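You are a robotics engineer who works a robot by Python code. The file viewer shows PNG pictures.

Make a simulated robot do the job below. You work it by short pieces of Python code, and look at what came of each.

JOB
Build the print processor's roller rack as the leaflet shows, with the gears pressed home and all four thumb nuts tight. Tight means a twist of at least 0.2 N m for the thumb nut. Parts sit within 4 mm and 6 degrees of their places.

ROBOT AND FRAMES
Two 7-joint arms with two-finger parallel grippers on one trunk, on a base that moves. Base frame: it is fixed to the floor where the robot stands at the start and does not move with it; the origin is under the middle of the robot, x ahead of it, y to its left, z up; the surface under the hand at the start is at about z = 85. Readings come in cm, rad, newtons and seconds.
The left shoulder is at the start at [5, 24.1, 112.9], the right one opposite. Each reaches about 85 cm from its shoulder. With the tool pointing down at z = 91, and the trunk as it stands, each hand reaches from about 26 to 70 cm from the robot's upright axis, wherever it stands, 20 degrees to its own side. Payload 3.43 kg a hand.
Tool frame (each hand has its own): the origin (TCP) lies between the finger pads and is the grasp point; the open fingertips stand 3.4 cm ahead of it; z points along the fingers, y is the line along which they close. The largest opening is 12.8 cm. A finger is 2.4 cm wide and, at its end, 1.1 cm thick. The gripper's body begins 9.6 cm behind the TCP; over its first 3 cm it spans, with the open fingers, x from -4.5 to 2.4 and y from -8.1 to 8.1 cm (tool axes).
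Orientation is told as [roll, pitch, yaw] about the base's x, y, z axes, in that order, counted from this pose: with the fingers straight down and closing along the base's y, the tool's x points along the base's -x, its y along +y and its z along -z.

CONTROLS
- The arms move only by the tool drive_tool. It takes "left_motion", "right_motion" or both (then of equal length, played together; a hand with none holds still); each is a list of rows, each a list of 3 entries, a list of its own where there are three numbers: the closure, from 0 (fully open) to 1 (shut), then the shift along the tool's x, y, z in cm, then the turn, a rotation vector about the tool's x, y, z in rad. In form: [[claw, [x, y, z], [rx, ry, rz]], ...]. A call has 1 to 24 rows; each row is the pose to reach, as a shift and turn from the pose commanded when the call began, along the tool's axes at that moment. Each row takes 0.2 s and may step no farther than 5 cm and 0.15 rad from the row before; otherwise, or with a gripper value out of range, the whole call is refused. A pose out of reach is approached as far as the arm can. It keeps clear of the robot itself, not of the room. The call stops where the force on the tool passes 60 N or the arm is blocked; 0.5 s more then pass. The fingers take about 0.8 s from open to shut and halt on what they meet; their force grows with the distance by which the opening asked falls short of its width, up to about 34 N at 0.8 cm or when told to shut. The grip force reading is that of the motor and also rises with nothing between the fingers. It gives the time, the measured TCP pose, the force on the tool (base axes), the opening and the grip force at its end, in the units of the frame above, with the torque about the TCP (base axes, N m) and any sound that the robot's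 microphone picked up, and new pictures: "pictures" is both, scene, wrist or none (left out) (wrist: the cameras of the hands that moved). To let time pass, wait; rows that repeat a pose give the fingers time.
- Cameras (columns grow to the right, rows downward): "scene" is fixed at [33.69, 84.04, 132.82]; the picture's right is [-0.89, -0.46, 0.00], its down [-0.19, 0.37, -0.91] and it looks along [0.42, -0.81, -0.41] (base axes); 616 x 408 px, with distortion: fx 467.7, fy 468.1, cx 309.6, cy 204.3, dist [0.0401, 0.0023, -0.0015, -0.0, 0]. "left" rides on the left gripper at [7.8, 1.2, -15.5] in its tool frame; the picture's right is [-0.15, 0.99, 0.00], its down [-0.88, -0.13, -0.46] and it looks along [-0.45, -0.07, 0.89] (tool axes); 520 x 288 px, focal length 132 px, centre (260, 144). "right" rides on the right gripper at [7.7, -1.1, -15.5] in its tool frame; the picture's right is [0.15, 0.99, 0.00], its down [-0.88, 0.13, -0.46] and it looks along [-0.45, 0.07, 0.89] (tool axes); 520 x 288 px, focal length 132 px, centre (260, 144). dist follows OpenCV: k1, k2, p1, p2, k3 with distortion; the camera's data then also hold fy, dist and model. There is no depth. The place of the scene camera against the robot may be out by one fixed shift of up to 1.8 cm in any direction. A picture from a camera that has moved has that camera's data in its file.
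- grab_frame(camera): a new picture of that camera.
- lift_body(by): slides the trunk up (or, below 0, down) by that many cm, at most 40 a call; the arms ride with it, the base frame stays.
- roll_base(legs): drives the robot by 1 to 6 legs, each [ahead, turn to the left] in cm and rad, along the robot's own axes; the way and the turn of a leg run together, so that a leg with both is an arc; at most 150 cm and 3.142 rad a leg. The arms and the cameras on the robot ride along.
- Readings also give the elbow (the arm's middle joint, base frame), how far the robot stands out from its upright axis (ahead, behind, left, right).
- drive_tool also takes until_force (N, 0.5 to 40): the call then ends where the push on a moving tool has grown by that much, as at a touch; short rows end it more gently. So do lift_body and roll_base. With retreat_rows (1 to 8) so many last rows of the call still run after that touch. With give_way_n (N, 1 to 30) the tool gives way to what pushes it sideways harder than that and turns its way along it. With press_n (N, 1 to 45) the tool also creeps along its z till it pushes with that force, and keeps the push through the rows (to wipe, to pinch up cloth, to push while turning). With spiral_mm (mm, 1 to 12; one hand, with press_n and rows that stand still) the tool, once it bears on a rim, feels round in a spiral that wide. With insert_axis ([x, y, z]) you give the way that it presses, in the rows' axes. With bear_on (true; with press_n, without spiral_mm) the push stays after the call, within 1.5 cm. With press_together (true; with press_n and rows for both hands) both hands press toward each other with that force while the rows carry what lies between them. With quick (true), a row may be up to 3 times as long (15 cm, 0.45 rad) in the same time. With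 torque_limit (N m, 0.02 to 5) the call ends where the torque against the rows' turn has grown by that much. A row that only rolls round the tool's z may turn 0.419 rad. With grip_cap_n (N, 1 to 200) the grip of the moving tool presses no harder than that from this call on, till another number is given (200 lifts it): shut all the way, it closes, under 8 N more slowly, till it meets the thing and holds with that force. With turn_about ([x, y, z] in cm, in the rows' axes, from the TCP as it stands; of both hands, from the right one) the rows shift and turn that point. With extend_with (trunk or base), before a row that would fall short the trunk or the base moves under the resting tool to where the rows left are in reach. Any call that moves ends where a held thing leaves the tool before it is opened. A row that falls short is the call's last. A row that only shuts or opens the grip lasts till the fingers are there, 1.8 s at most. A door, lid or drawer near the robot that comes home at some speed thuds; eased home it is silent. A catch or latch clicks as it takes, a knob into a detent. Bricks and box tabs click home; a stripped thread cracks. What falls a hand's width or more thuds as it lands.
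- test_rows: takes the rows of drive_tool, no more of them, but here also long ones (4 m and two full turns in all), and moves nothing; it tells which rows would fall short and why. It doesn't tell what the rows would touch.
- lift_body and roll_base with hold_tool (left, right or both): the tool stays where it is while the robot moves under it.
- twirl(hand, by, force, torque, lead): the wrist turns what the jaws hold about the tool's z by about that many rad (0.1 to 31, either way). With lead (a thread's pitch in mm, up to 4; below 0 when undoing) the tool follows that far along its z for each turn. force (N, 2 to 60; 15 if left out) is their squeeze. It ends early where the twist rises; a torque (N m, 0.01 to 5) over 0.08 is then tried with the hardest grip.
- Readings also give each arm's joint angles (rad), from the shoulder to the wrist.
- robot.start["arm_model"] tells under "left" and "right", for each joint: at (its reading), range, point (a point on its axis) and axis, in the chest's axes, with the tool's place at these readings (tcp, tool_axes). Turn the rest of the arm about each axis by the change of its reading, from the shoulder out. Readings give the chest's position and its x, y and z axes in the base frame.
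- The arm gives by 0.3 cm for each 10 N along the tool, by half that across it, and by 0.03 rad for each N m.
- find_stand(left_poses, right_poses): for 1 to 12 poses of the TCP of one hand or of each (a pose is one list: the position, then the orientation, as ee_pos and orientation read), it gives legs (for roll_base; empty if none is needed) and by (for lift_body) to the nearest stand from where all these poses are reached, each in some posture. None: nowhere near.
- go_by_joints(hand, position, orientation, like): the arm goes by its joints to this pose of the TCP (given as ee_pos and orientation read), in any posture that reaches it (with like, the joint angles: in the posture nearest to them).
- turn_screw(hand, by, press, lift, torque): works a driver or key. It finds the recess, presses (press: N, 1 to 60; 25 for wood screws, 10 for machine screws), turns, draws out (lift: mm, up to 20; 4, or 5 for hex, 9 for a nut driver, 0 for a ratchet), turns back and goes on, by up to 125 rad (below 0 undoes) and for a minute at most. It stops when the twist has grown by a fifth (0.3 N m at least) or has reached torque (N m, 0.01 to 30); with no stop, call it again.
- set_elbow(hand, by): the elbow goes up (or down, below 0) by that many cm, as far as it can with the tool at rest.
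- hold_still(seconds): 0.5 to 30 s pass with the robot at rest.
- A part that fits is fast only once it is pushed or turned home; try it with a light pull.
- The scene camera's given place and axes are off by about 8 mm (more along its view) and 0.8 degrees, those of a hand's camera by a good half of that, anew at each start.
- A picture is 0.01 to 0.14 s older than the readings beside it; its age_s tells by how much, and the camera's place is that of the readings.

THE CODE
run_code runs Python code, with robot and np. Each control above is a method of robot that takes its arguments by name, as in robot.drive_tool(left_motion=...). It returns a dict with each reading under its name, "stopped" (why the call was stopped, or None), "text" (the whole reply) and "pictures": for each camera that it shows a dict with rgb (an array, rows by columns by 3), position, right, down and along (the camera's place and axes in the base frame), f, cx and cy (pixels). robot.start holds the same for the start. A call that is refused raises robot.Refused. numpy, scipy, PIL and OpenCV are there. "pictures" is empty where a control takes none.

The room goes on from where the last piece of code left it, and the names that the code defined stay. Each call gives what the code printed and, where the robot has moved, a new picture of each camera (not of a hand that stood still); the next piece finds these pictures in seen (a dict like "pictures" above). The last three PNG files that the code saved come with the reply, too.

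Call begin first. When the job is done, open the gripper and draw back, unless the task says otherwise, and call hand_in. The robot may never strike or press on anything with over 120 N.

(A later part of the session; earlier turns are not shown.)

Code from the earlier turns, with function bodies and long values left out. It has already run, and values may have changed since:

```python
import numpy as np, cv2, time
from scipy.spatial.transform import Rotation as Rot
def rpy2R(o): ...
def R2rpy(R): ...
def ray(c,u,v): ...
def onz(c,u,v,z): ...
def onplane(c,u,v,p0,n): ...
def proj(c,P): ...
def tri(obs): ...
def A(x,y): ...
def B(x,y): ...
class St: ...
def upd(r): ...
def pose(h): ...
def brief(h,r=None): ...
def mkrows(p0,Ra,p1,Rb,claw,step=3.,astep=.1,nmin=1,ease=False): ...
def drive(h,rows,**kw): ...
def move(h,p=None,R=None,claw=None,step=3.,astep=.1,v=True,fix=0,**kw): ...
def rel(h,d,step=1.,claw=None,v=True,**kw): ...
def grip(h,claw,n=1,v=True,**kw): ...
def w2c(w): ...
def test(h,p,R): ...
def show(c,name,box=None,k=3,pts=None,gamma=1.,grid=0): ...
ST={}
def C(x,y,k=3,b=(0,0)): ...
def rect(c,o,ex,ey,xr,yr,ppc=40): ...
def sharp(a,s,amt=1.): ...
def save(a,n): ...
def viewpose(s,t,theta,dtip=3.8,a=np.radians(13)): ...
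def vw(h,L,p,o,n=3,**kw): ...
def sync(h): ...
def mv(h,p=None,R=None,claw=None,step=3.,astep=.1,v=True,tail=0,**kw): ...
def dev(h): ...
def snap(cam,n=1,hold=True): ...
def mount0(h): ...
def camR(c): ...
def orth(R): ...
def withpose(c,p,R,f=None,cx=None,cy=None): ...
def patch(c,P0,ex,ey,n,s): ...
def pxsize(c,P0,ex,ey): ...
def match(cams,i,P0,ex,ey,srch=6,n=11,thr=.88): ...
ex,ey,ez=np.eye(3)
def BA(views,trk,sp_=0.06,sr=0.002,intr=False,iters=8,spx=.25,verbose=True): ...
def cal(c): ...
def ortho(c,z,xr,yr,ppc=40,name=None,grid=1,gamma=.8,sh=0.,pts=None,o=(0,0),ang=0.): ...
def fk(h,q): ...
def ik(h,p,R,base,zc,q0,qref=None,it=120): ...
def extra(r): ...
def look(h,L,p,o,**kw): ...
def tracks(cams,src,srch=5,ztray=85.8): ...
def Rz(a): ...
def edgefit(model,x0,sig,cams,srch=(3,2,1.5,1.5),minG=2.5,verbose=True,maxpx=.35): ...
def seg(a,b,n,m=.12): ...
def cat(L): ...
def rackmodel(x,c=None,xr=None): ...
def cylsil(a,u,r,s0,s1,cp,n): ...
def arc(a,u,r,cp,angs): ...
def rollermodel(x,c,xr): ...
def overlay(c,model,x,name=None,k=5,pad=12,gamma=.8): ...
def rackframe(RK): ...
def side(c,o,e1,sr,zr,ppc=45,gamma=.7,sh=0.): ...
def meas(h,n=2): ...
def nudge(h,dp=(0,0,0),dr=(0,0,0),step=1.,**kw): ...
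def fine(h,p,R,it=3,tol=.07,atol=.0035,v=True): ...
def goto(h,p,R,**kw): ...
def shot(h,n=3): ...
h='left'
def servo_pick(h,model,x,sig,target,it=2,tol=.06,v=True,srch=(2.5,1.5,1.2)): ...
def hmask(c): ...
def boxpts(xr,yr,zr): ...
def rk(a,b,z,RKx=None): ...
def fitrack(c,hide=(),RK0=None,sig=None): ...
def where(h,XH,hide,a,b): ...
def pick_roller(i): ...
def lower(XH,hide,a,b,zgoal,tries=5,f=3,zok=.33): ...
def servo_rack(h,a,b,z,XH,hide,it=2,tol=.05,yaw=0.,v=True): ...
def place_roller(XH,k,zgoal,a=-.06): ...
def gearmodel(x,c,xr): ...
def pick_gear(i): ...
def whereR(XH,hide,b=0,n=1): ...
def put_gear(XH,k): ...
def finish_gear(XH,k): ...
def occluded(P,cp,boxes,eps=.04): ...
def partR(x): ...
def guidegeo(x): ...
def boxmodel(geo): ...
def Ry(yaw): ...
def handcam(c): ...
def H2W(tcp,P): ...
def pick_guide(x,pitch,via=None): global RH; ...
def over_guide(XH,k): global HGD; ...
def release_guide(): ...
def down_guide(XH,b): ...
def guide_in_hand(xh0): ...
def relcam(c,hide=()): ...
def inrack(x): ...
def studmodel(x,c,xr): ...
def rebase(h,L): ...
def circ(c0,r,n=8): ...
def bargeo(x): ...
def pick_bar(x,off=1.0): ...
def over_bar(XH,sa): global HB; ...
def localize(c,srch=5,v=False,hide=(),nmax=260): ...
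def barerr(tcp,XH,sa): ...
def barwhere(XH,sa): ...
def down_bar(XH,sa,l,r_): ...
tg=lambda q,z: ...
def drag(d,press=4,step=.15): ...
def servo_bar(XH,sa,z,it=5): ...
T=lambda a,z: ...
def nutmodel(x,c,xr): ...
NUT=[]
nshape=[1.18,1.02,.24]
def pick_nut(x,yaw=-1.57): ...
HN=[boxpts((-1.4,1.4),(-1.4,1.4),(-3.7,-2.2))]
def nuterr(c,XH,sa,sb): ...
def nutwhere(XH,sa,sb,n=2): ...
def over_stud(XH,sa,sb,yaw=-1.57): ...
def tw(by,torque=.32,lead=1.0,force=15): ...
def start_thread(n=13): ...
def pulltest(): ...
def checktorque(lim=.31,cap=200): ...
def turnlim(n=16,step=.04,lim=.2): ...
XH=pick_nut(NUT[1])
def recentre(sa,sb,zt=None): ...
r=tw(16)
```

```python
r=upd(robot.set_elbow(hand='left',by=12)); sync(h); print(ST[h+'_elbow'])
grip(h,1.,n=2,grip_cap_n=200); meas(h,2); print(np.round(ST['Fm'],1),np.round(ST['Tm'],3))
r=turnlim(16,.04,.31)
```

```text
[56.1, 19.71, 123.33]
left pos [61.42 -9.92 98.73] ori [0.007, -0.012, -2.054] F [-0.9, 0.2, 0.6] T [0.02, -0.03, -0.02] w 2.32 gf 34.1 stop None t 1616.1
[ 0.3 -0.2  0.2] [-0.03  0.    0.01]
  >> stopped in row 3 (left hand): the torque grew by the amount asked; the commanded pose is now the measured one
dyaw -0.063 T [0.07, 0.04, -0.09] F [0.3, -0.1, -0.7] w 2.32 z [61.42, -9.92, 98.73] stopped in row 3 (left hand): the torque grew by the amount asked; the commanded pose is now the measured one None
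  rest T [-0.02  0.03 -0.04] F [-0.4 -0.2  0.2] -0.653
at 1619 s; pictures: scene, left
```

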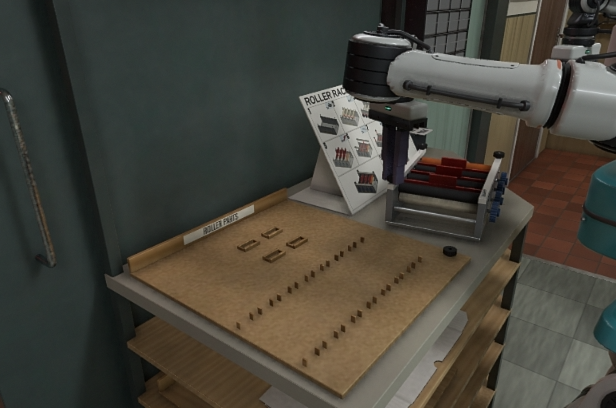

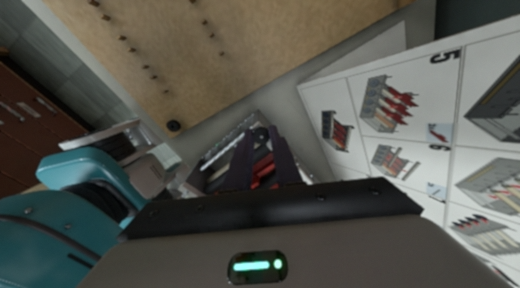

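```python
sync(h)
grip(h,w2c(3.8),n=2)
nudge(h,(0,0,5),step=.8,until_force=6,v=True)
goto(h,[47,0,103.5],Ry(-1.57)); print(ST[h+'_elbow'],ST[h+'_joint angles'])
XH=pick_nut(NUT[0])
print(np.round(XH,2))
goto(h,[46,-1,103.5],Ry(-1.57))
brief(h)
```

```text
left pos [61.42 -9.92 98.73] ori [0.006, -0.013, -2.115] F [-0.4, 0.1, 0.0] T [-0.02, -0.05, 0.01] w 3.8 gf 0.1 stop None t 1620.2
left pos [ 61.41  -9.85 103.77] ori [0.006, -0.013, -2.115] F [0.5, 0.8, 0.8] T [-0.01, 0.02, -0.02] w 3.8 gf 0.1 stop None t 1622.5
[53.75, 28.82, 126.29] [1.878, 0.866, -1.627, 2.276, 1.834, -1.58, 0.302]
servo 0 fit-x [0.059, 0.131, 0.0, 0.0] dp [0.16 0.25 0.12] dr [ 3. -2. -8.]
servo 1 fit-x [0.107, 0.21, 0.0, 0.0] dp [-0.05 -0.08 -0.07] dr [ 3. -2. -3.]
servo 2 fit-x [-0.005, 0.042, 0.0, 0.0] dp [ 0.04 -0.03 -0.13] dr [-1.  7. -2.]
left pos [46.08  0.41 89.64] ori [0.007, 0.001, -1.568] F [-0.4, 0.0, 0.3] T [0.0, 0.01, 0.01] w 3.61 gf 0.1 stop None t 1635.2
servo 0 fit-x [0.047, 0.153, 0.0, 0.0] dp [0.06 0.08 0.  ] dr [-1.  7. -2.]
left pos [46.1   0.42 89.59] ori [0.005, 0.002, -1.578] F [-0.1, -0.4, 0.1] T [-0.03, 0.03, -0.01] w 2.52 gf 19.2 stop None t 1637.3
left pos [46.06  0.36 93.5 ] ori [0.005, 0.0, -1.578] F [0.2, 0.0, 0.0] T [-0.01, 0.01, -0.02] w 2.52 gf 19.4 stop None t 1639.1
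n 18 med 0.09 x [-0.032, 0.016, -3.426, 0.0, 1.172, 1.02, 0.24]
[-0.03  0.02 -3.43  0.    1.17  1.02  0.24]
left pos [ 45.67  -1.18 103.41] ori [0.006, 0.002, -1.569] F [-0.3, 0.3, -0.3] T [-0.01, 0.02, -0.01] w 2.52 gf 20.5 stop None t 1641.3
at 1641 s; pictures: scene, left, a.png, b.png
```

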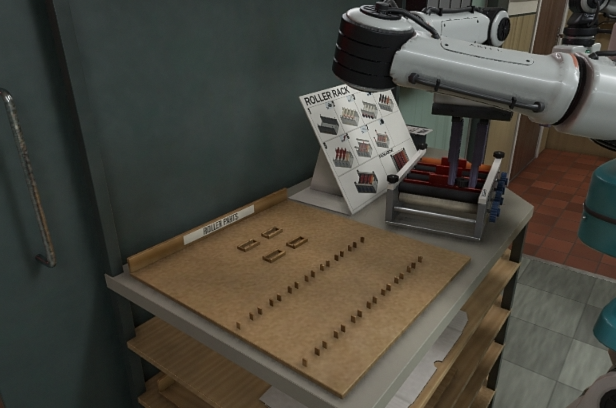

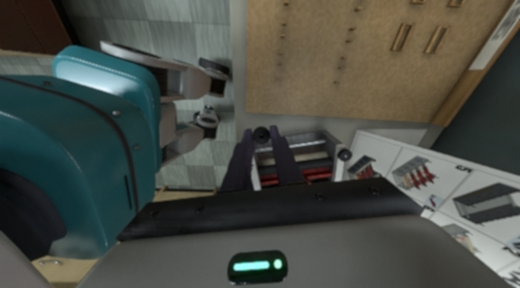

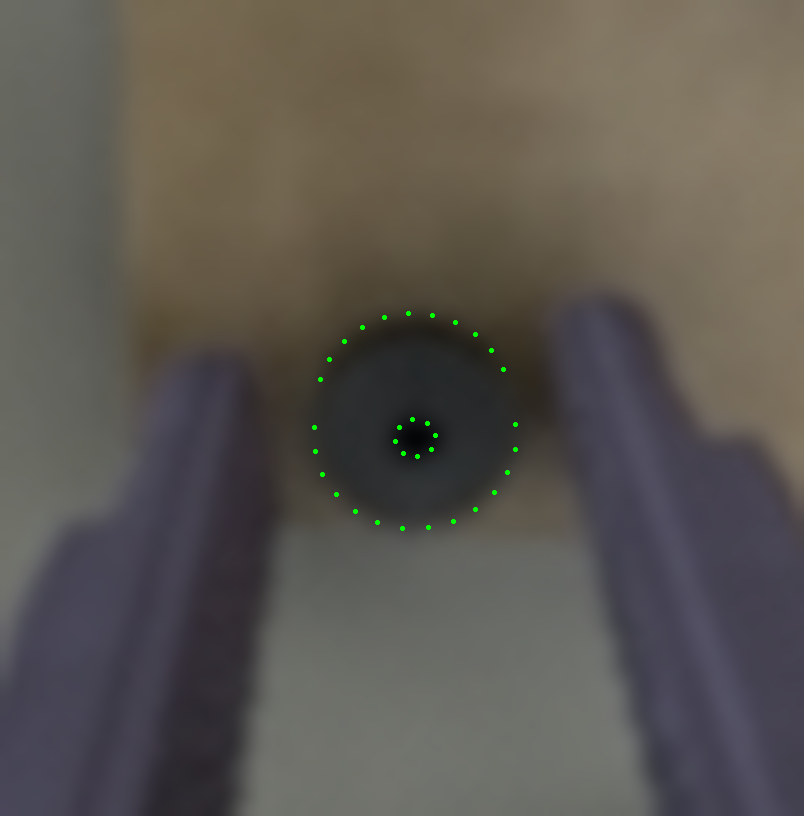

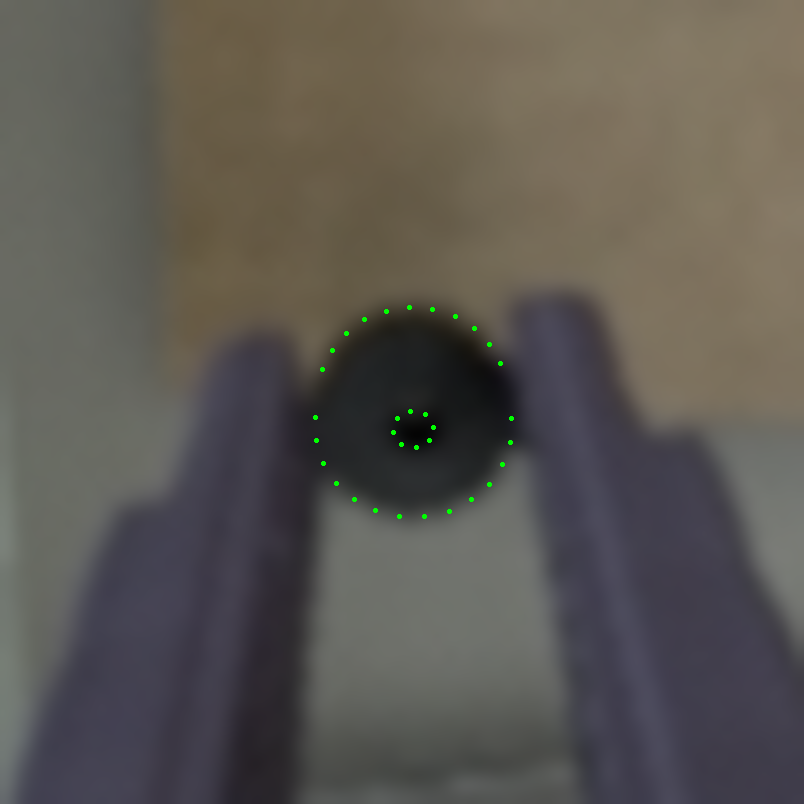

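```python
c,d=over_stud(XH,-1,1)
brief(h); print(ST[h+'_elbow'],ST[h+'_joint angles'])
show(c,'a.png',(200,90,320,200),7)
cs=snap('scene',3); show(cs,'b.png',(455,160,515,220),14)
```

```text
loc n {'F': 5, 'L': 184, 'T': 4} med 0.14 [-0.1  -0.    0.05] [ 0.2  1.2 -0.1] sd [0.03 0.03 0.03]
d [ 0.02 -0.07  0.3 ] dr [-0.2 -4.2 -9.9]
d [ 0.06 -0.07  0.07] dr [ 0.5 -4.1 -9.1]
d [-0.09 -0.04  0.07] dr [-4.   3.8 -9.8]
d [-0.09 -0.04 -0.03] dr [-4.   3.6 -9.7]
d [ 0.12  0.09 -0.04] dr [ 0.9 -4.2 -8.4]
left pos [ 42.64 -10.06 100.58] ori [-0.005, 0.0, -1.561] F [0.1, -0.1, 0.0] T [0.01, 0.01, 0.01] w 2.52 gf 19.7 stop None t 1650.7
[55.93, 16.85, 126.27] [1.782, 0.473, -1.656, 2.124, 1.74, -1.482, 0.532]
at 1651 s; pictures: scene, left, a.png, b.png
```

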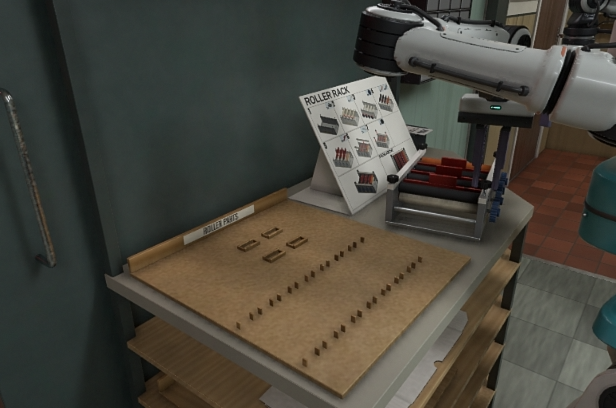

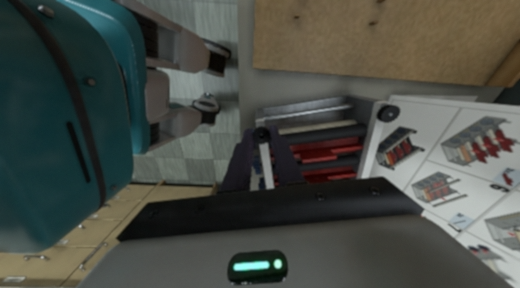

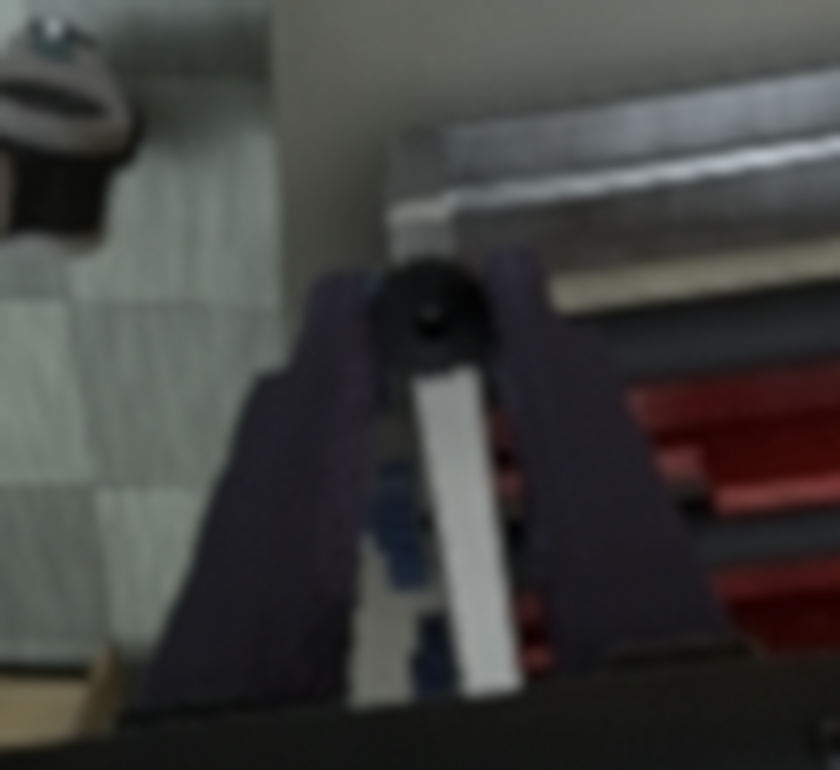

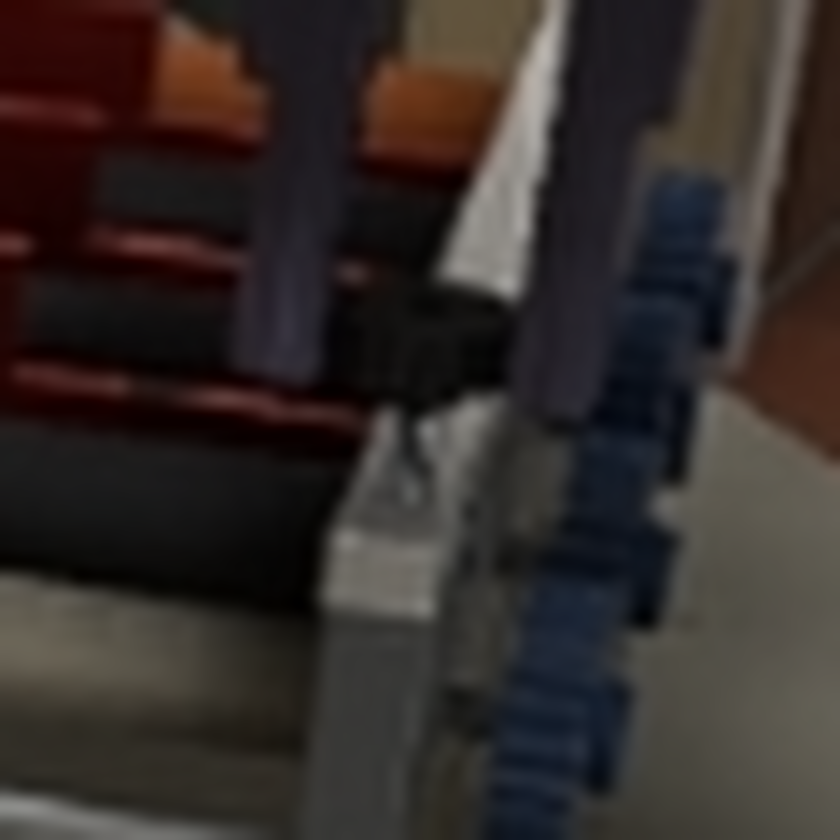

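```python
r=nudge(h,(-d[0]*.5,-d[1]*.5,-1.55),step=.06,until_force=3,v=True)
c,d=nutwhere(XH,-1,1)
show(c,'a.png',(230,110,290,160),14)
cs=snap('scene',2); show(cs,'b.png',(455,160,515,220),14)
```

```text
>> stopped in row 9 (left hand): the force on the tool changed by as much as was asked; the commanded pose now lies on the row's line, as far along as the tool got
left pos [ 42.43 -10.05 100.04] ori [-0.005, 0.0, -1.561] F [0.1, -0.8, -0.3] T [-0.05, 0.01, -0.01] w 2.52 gf 19.3 stop stopped in row 9 (left hand): the force on the tool changed by as much as was asked; the commanded pose now lies on the row's line, as far along as the tool got t 1653.0
nut [-0.01  0.02 96.6 ] tilt [   -5.     0. -1560.] F [-0.2 -0.8 -0.2] T [-0.05  0.03 -0.03] w 2.52
at 1655 s; pictures: scene, left, a.png, b.png
```

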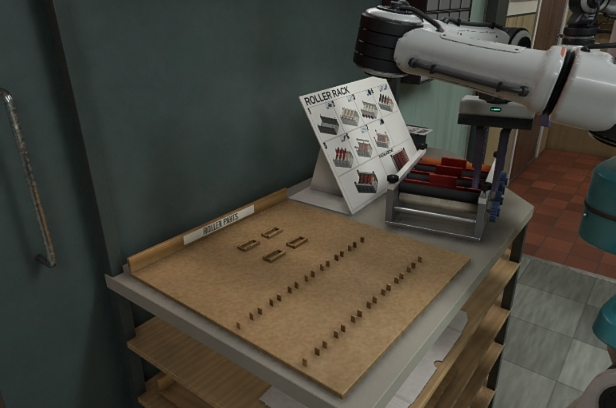

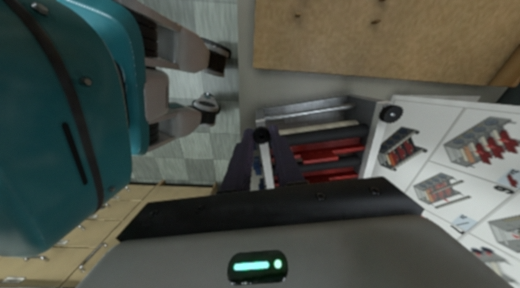

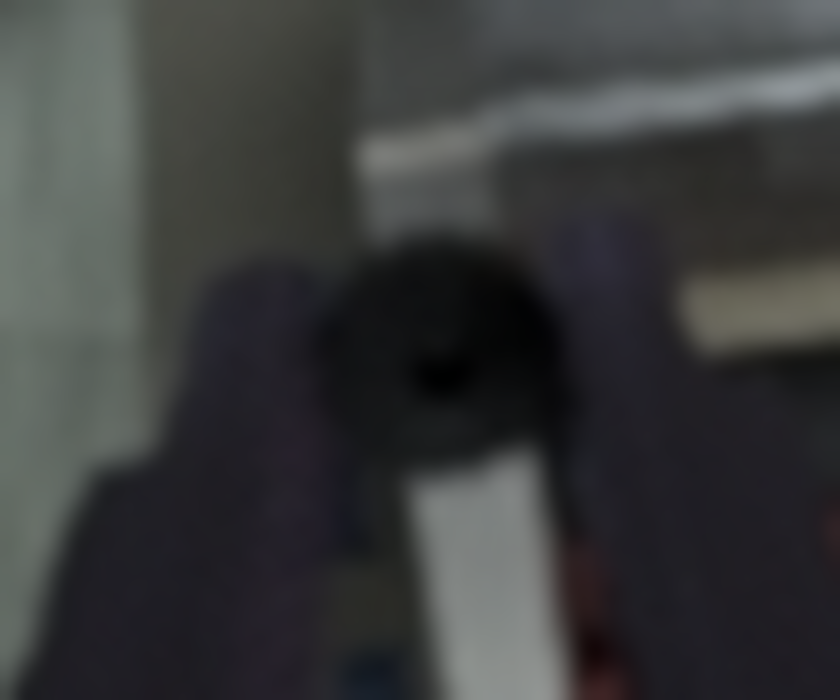

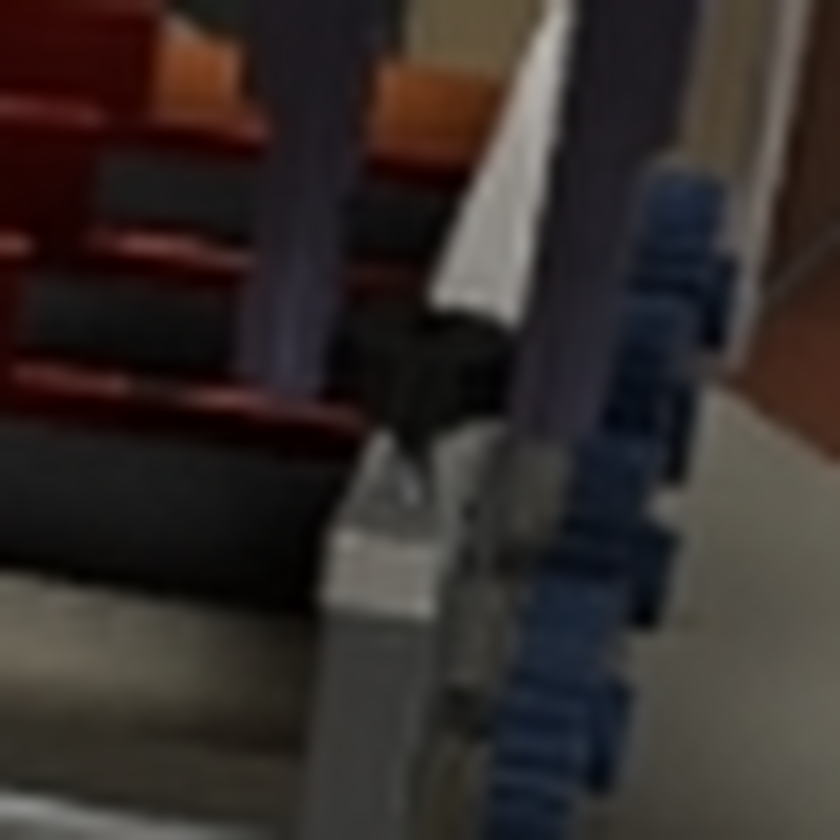

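```python
r=nudge(h,(0,-.02,-1.05),step=.05,until_force=4,v=True)
c,d=nutwhere(XH,-1,1)
show(c,'a.png',(230,110,290,160),14)
cs=snap('scene',2); show(cs,'b.png',(455,160,515,220),14)
```

```text
left pos [ 42.38 -10.19  99.28] ori [-0.005, -0.002, -1.561] F [1.5, -1.0, 2.5] T [-0.05, 0.09, -0.02] w 2.45 gf 19.4 stop None t 1659.6
nut [-0.02 -0.02 95.69] tilt [   -5.    -2. -1560.] F [ 0.6 -2.2  3.6] T [-0.07  0.06 -0.03] w 2.45
at 1662 s; pictures: scene, left, a.png, b.png
```

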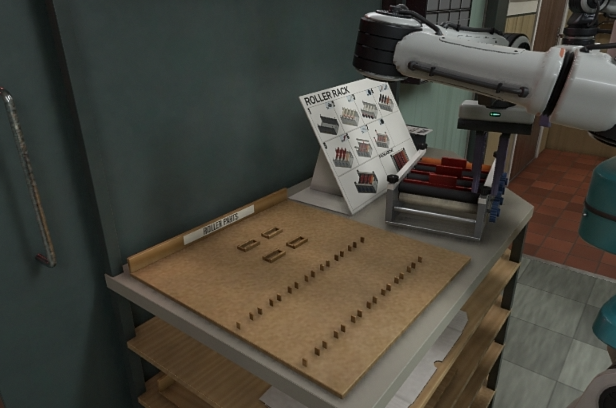

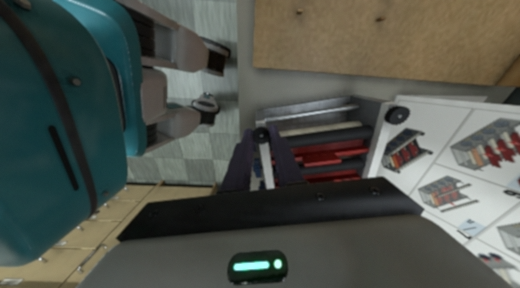

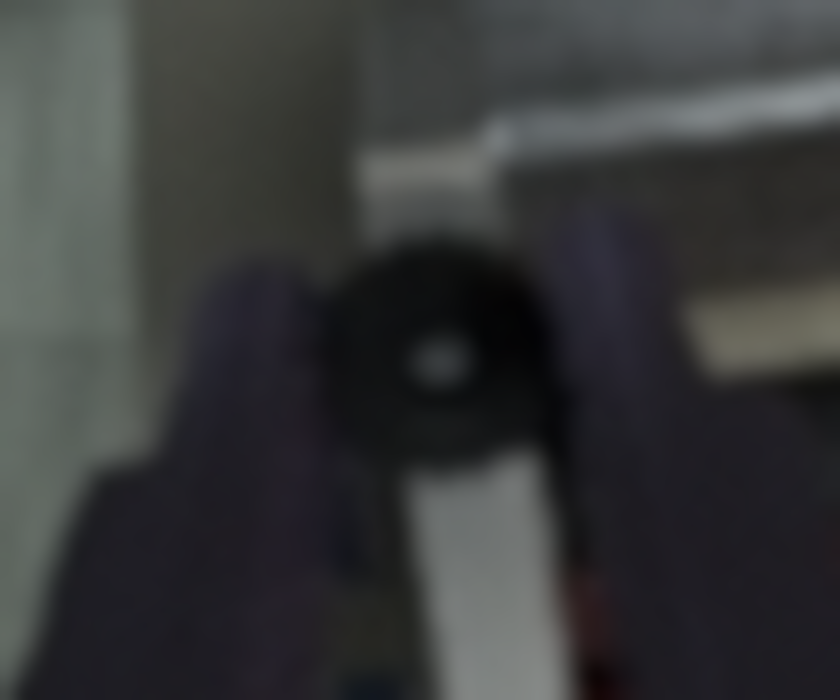

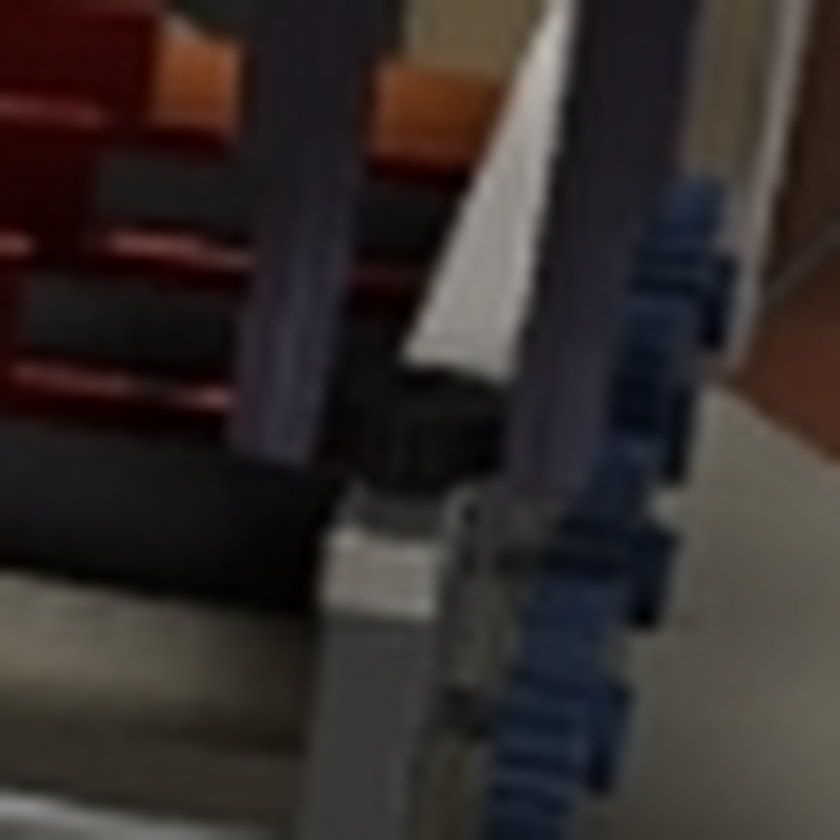

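```python
nudge(h,(0.01,-.03,0))
r=drive(h,[[1.,[0,0,0],[0,0,0]]]*6,press_n=4); sync(h); brief(h); print(ST[h+'_joint angles'])
r=start_thread()
r=pulltest()
```

```text
left pos [ 42.38 -10.19  99.28] ori [-0.004, -0.005, -1.561] F [2.0, -2.6, 5.5] T [-0.05, 0.03, -0.07] w 2.45 gf 19.6 stop None t 1663.5
[1.756, 0.471, -1.674, 2.131, 1.702, -1.464, 0.541]
left pos [ 42.47 -10.21  99.1 ] ori [-0.001, 0.007, 2.119] F [1.2, -2.5, 2.6] T [-0.1, -0.03, 0.05] w 2.44 gf 19.1 stop None t 1666.6
[1.628, 0.478, -1.55, 2.14, 1.634, -1.58, -2.046]
before [ 0.6 -1.8  2.8] 99.1
  >> stopped in row 10 (left hand): the force on the tool changed by as much as was asked; the commanded pose now lies on the row's line, as far along as the tool got
pull [ 0.3 -0.   0.2] 99.1 True
at 1671 s; pictures: scene, left
```

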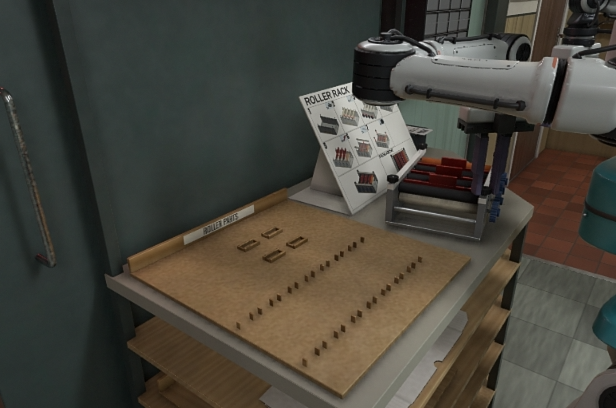

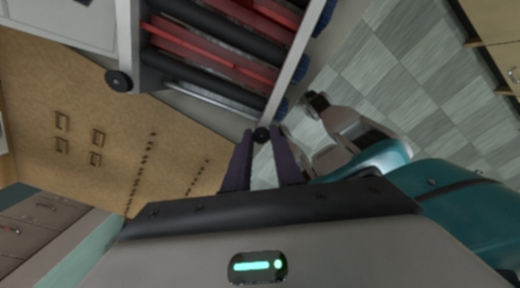

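```python
sync(h)
grip(h,1.,n=1,grip_cap_n=200)
r=tw(13)
r=upd(robot.set_elbow(hand='left',by=12)); sync(h); print(ST[h+'_elbow'],ST[h+'_joint angles'],r['stopped'])
X2=recentre(-1,1)
```

```text
left pos [ 42.47 -10.22  99.1 ] ori [0.002, 0.003, 2.115] F [0.1, -0.8, -1.1] T [-0.02, -0.03, -0.04] w 2.42 gf 33.6 stop None t 1671.8
  >> fingers rolled: 13.003 | strokes: 5
left pos [ 42.51 -10.09  98.92] ori [0.008, 0.0, 1.679] F [-0.1, 0.2, -0.7] T [0.03, 0.01, 0.0] w 3.94 gf 0.1 stop None t 1717.7
elbow [55.91, 15.81, 115.62] [1.365, 0.445, -1.302, 2.129, 1.511, -1.815, -2.494]
[55.6, 16.37, 127.41] [1.815, 0.463, -1.749, 2.129, 1.73, -1.396, -2.513] None
n 33 med 0.11 x [-0.033, 0.028, -3.443, 0.0, 1.172, 1.02, 0.24]
off [-0.03  0.03 -3.44] rpy [0.008, 0.0, 1.679] [ 42.51 -10.09  98.92]
at 1720 s; pictures: scene, left, b.png
```

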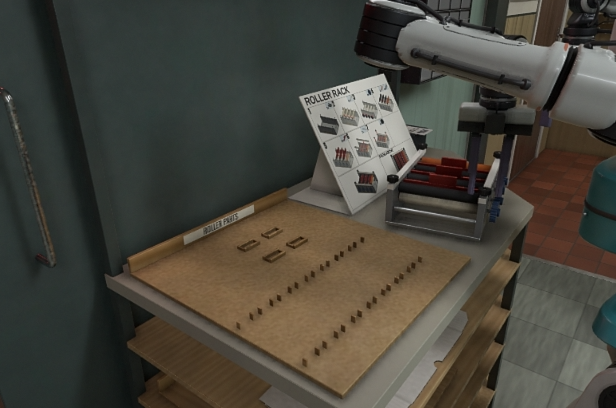

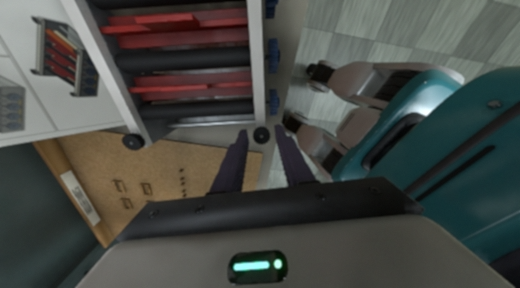

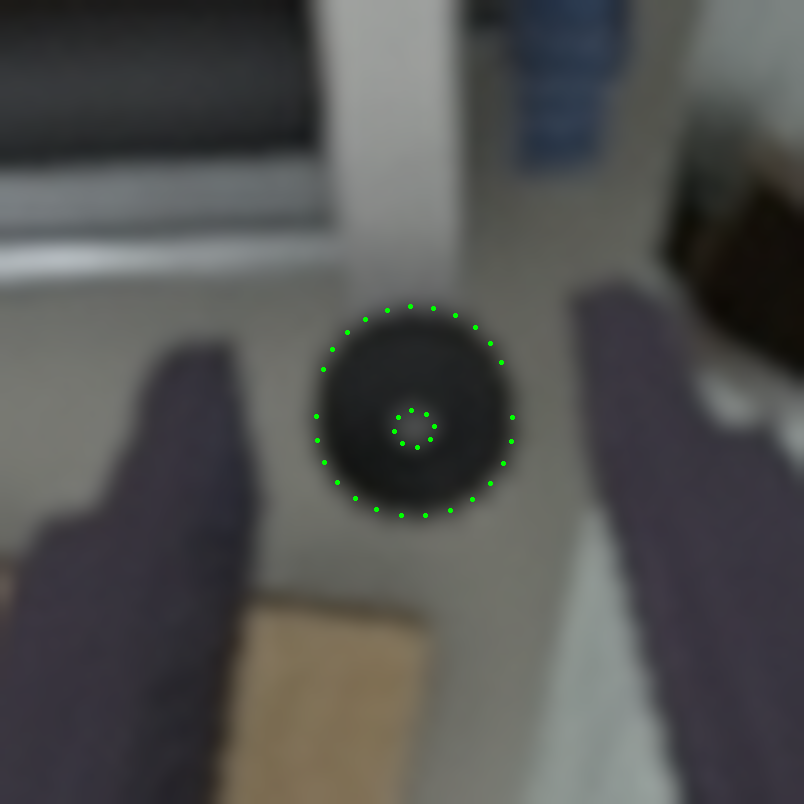

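```python
r=tw(16)
```

```text
>> fingers rolled: 10.105 | strokes: 7 | stopped: the twist at the wrist rose to the torque asked for
left pos [ 42.48 -10.13  98.89] ori [-0.006, -0.012, -2.433] F [0.9, -1.2, -0.2] T [0.04, 0.0, 0.0] w 3.83 gf 0.1 stop the twist at the wrist rose to the torque asked for t 1782.1
elbow [56.16, 16.39, 116.4] [1.415, 0.459, -1.354, 2.128, 1.538, -1.758, -0.325]
at 1782 s; pictures: scene, left
```

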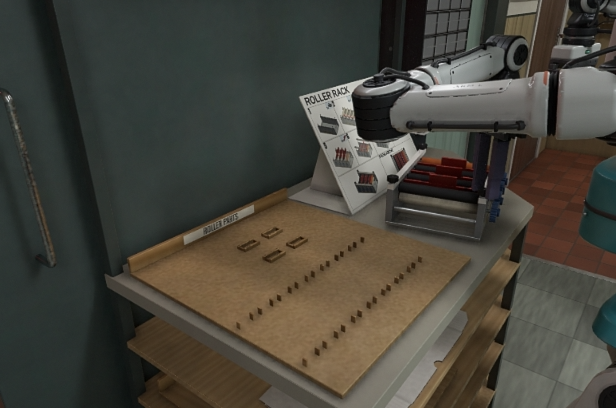

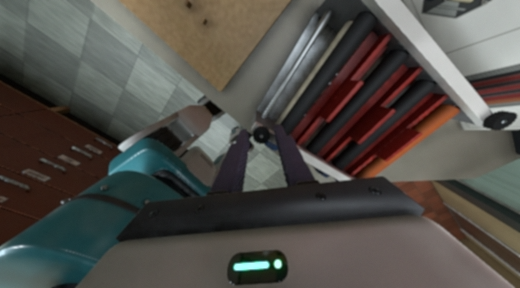

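```python
r=upd(robot.set_elbow(hand='left',by=10)); sync(h); print(ST[h+'_elbow'])
grip(h,1.,n=2,grip_cap_n=200); meas(h,2); print(np.round(ST['Fm'],1),np.round(ST['Tm'],3))
r=turnlim(16,.04,.31)
sync(h)
grip(h,w2c(3.8),n=2)
nudge(h,(0,0,6),step=.8,until_force=6,v=True)
cs=snap('scene',4); show(cs,'b.png',(370,120,520,250),6)
```

```text
[55.92, 16.41, 126.16]
left pos [ 42.47 -10.14  98.91] ori [-0.006, -0.015, -2.433] F [0.6, -0.4, 1.0] T [0.02, 0.05, 0.05] w 2.31 gf 34.2 stop None t 1784.4
[-0.1  0.2  0.4] [-0.01  0.01  0.03]
  >> stopped in row 4 (left hand): the torque grew by the amount asked; the commanded pose is now the measured one
dyaw -0.117 T [0.03, 0.04, -0.08] F [0.7, 0.2, -0.8] w 2.31 z [42.47, -10.14, 98.91] stopped in row 4 (left hand): the torque grew by the amount asked; the commanded pose is now the measured one None
  rest T [-0.01 -0.02 -0.07] F [-0.4  0.1  0. ] -0.454
left pos [ 42.47 -10.14  98.91] ori [-0.005, -0.012, -2.546] F [0.3, 0.9, -0.2] T [-0.02, 0.0, -0.02] w 3.79 gf 0.1 stop None t 1788.8
left pos [ 42.47 -10.24 105.03] ori [-0.005, -0.012, -2.546] F [-1.2, 0.0, 0.2] T [0.03, 0.0, 0.03] w 3.79 gf 0.2 stop None t 1791.7
at 1792 s; pictures: scene, left, b.png
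```

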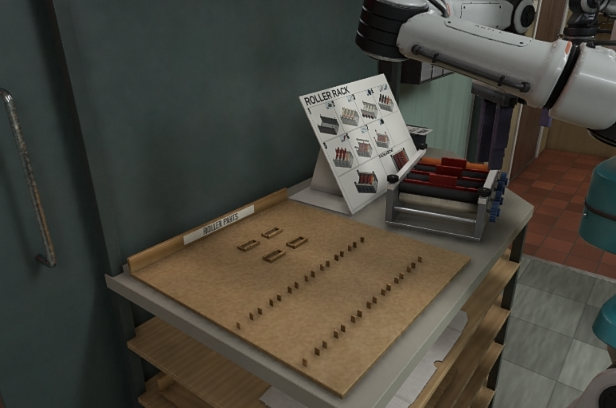

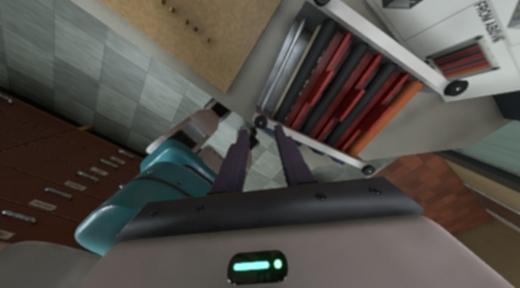

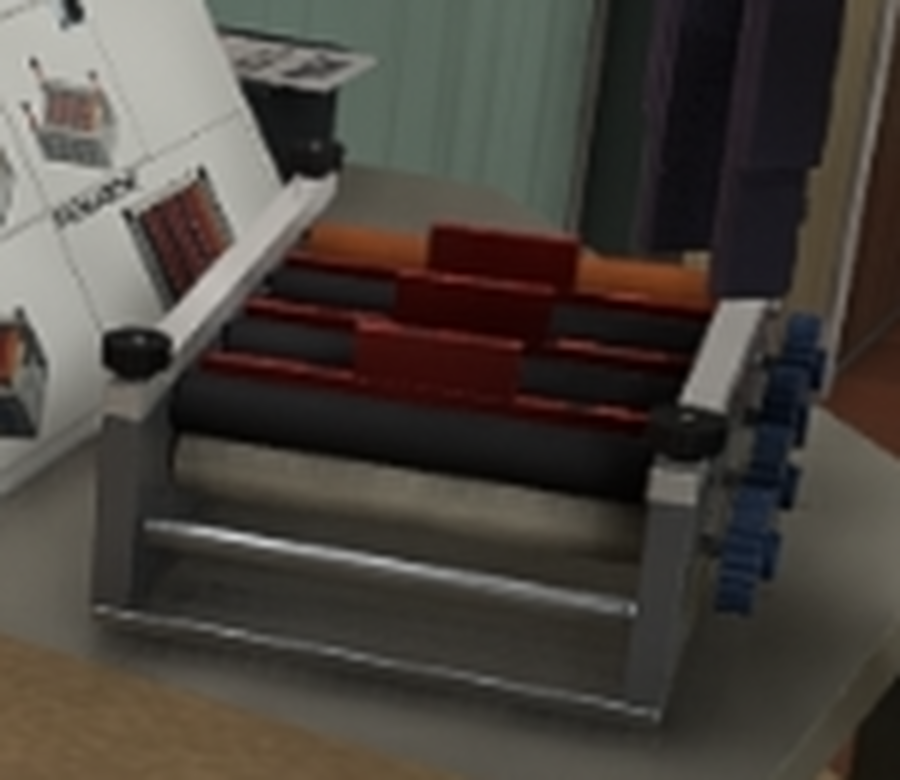

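```python
goto(h,[50,-10,105],Ry(-1.57))
r=upd(robot.roll_base(legs=[[0,-.315]])); sync('left'); sync('right')
print(r['stopped'],r['robot x, y, heading'],r['left_ee_pos'],r['right_ee_pos'],r['left_elbow'])
def over_nut(sa,sb,yaw=-1.57):
    R=Ry(yaw); S=rk(sa*9.49,sb*13.52,0)
    goto(h,S+ez*104,R,step=2.5,claw=w2c(3.8)); goto(h,S+ez*100.8,R,step=.7,until_force=5)
    X0=np.array([0,0,-3.5,0,*nshape])
    for i in range(3):
        c=shot(h); localize(c,hide=HN); d=nuterr(c,X0,sa,sb); print('d',np.round(d,2))
        if np.abs(d[:2]).max()<.1: break
        nudge(h,(-d[0]*.8,-d[1]*.8,0))
    r=nudge(h,(0,0,95.3-d[2]),step=.25,until_force=4,v=True)
    c=shot(h); hc=handcam(c)
    X2=edgefit(nutmodel,X0.copy(),[.25,.25,.05,1e-6,1e-6,1e-6,1e-6],[hc],(2.5,1.5,1.2)); overlay(hc,nutmodel,X2,'b.png',12,pad=25)
    localize(c,hide=HN); print(np.round(nuterr(c,X2,sa,sb),2))
    return X2
X2=over_nut(-1,-1)
```

```text
None [10.27, -1.49, -0.775] [45.46, -22.07, 105.05] [16.39, -49.2, 107.08] [59.64, 4.55, 129.37]
d [-0.15 -0.07 97.27]
d [-0.04 -0.02 97.26]
left pos [ 42.74 -37.1   98.8 ] ori [0.002, 0.002, -1.57] F [0.1, -0.4, -0.6] T [0.0, -0.01, -0.02] w 3.79 gf 0.1 stop None t 1803.3
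n 32 med 0.21 x [-0.015, -0.011, -3.534, 0.0, 1.18, 1.02, 0.24]
[-0.02 -0.02 95.21]
at 1804 s; pictures: scene, right, left, b.png
```

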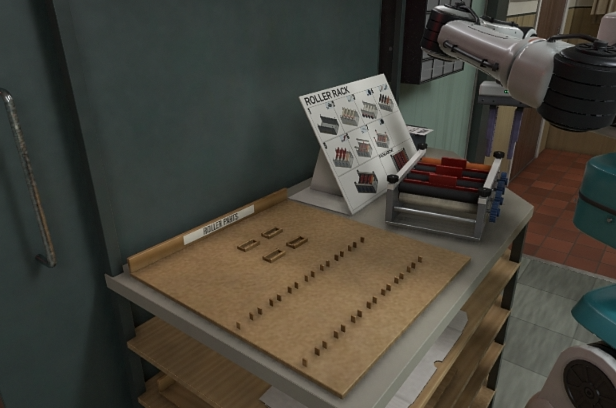

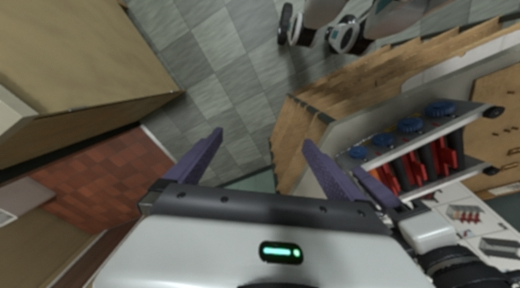

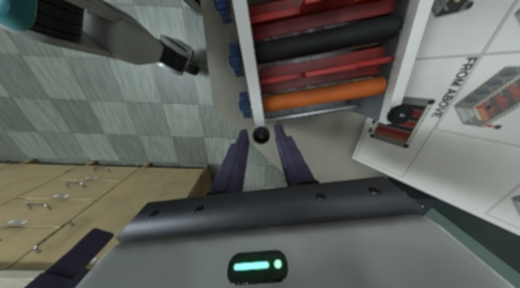

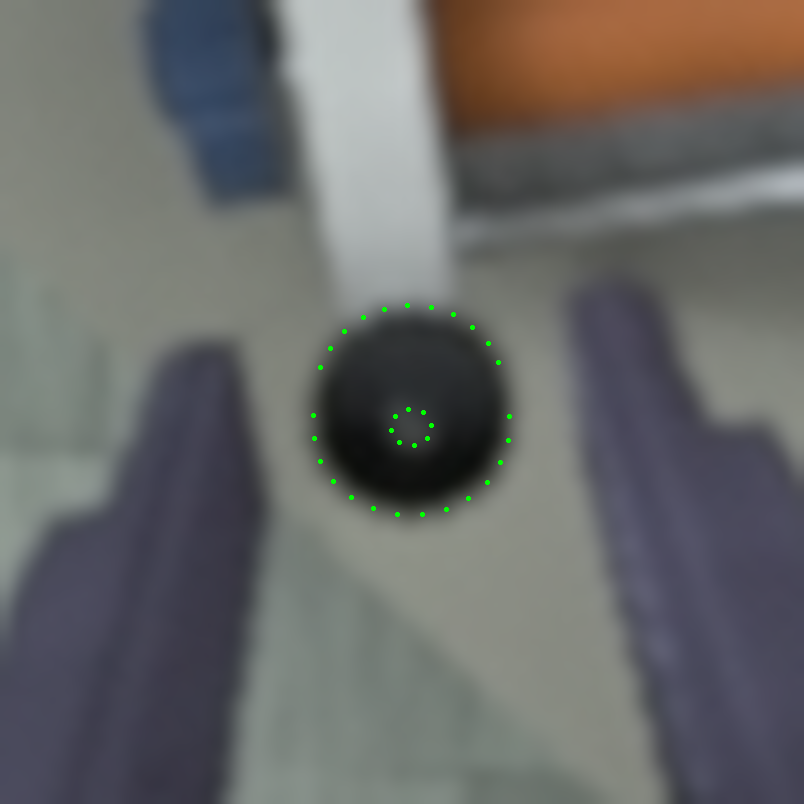

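```python
grip(h,1.,n=2,grip_cap_n=200); meas(h,2); print(np.round(ST['Fm'],1),np.round(ST['Tm'],3))
r=turnlim(20,.04,.31)
sync(h)
grip(h,w2c(3.8),n=2)
nudge(h,(0,0,5.5),step=.8,until_force=6,v=True)
X2=over_nut(1,-1)
```

```text
left pos [ 42.72 -37.13  98.84] ori [0.002, 0.002, -1.571] F [-0.4, -1.0, 0.1] T [0.02, -0.05, -0.06] w 2.34 gf 34.2 stop None t 1805.3
[ 0.6 -0.8  0.4] [-0.04  0.04 -0.07]
  >> stopped in row 4 (left hand): the torque grew by the amount asked; the commanded pose is now the measured one
dyaw -0.078 T [-0.09, 0.1, -0.12] F [1.3, 0.0, 0.5] w 2.3 z [42.71, -37.08, 98.85] stopped in row 4 (left hand): the torque grew by the amount asked; the commanded pose is now the measured one None
  rest T [-0.01 -0.01 -0.02] F [0.6 0.6 0. ] 0.333
left pos [ 42.71 -37.08  98.85] ori [0.002, -0.001, -1.641] F [0.0, 0.2, 0.3] T [-0.01, 0.01, -0.01] w 3.83 gf 0.0 stop None t 1809.2
left pos [ 42.81 -37.06 104.3 ] ori [0.002, -0.001, -1.641] F [0.7, 0.1, 0.9] T [-0.03, 0.0, 0.01] w 3.83 gf 0.0 stop None t 1811.8
d [ 0.12 -0.21 97.16]
d [ 0.02 -0.03 97.17]
left pos [ 61.78 -36.92  98.71] ori [-0.005, 0.002, -1.574] F [-0.4, -0.9, 0.4] T [-0.01, -0.03, 0.02] w 3.83 gf 0.1 stop None t 1820.0
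n 31 med 0.16 x [0.025, 0.176, -3.525, 0.0, 1.18, 1.02, 0.24]
[-0.09 -0.03 95.24]
at 1821 s; pictures: scene, left, b.png
```

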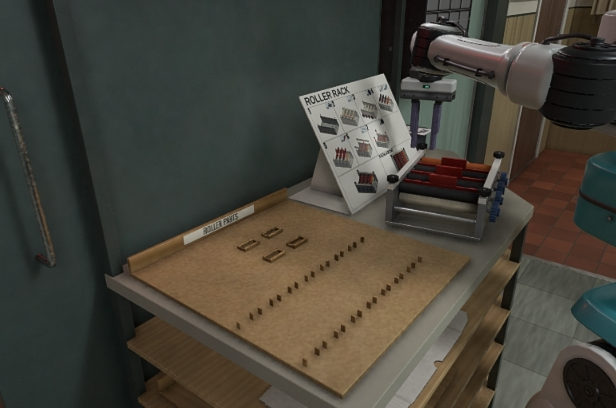

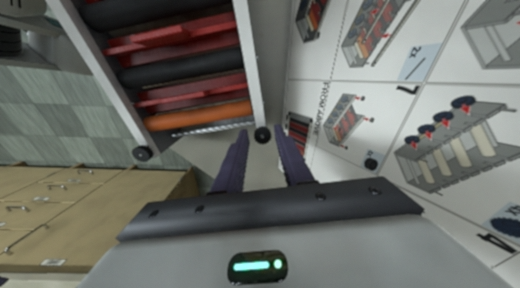

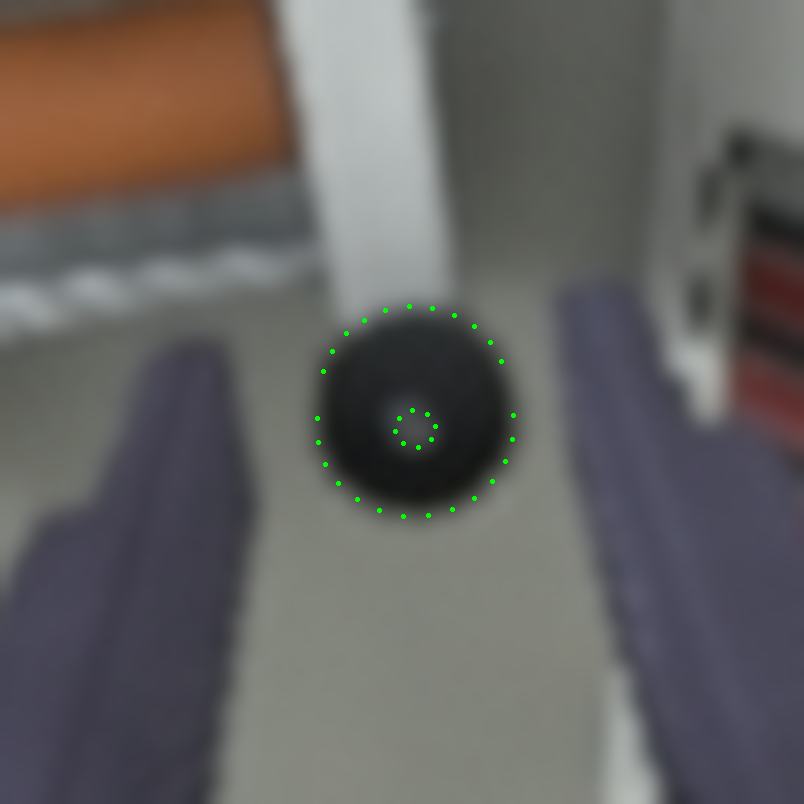

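```python
nudge(h,(.14,0,.08))
grip(h,1.,n=2,grip_cap_n=200); meas(h,3); print(np.round(ST['Fm'],1),np.round(ST['Tm'],3))
lim=float(np.clip(.32-ST['Tm'][2],.25,.4)); print(lim)
r=turnlim(20,.04,lim)
sync(h)
grip(h,w2c(3.8),n=2)
nudge(h,(0,0,5.5),step=.8,until_force=6,v=True)
X2=over_nut(-1,-1)
```

```text
left pos [ 61.81 -37.    98.92] ori [-0.005, 0.001, -1.572] F [0.8, -0.2, 0.2] T [-0.01, -0.04, 0.01] w 2.4 gf 33.6 stop None t 1822.6
[ 0.4  0.  -0. ] [0.   0.01 0.03]
0.29000000000000004
  >> stopped in row 3 (left hand): the torque grew by the amount asked; the commanded pose is now the measured one
dyaw -0.012 T [0.0, -0.07, -0.03] F [-0.7, -0.4, 0.2] w 2.39 z [61.81, -37.01, 98.92] stopped in row 3 (left hand): the torque grew by the amount asked; the commanded pose is now the measured one None
  rest T [-0.01  0.   -0.01] F [-0.2 -0.2  0.2] -0.211
left pos [ 61.82 -37.    98.92] ori [-0.003, 0.001, -1.584] F [-1.1, 0.2, 0.3] T [0.01, -0.01, 0.06] w 3.8 gf 0.1 stop None t 1826.7
left pos [ 61.77 -36.89 104.44] ori [-0.004, 0.001, -1.584] F [0.9, -0.1, -0.4] T [0.0, -0.02, 0.02] w 3.8 gf 0.0 stop None t 1829.5
d [-0.09  0.09 97.29]
left pos [ 42.69 -36.92  98.74] ori [0.002, 0.002, -1.577] F [0.2, -0.2, 0.5] T [0.01, 0.0, 0.02] w 3.8 gf 0.0 stop None t 1836.1
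n 32 med 0.21 x [0.183, 0.068, -3.533, 0.0, 1.18, 1.02, 0.24]
[-0.07 -0.03 95.17]
at 1837 s; pictures: scene, left, b.png
```

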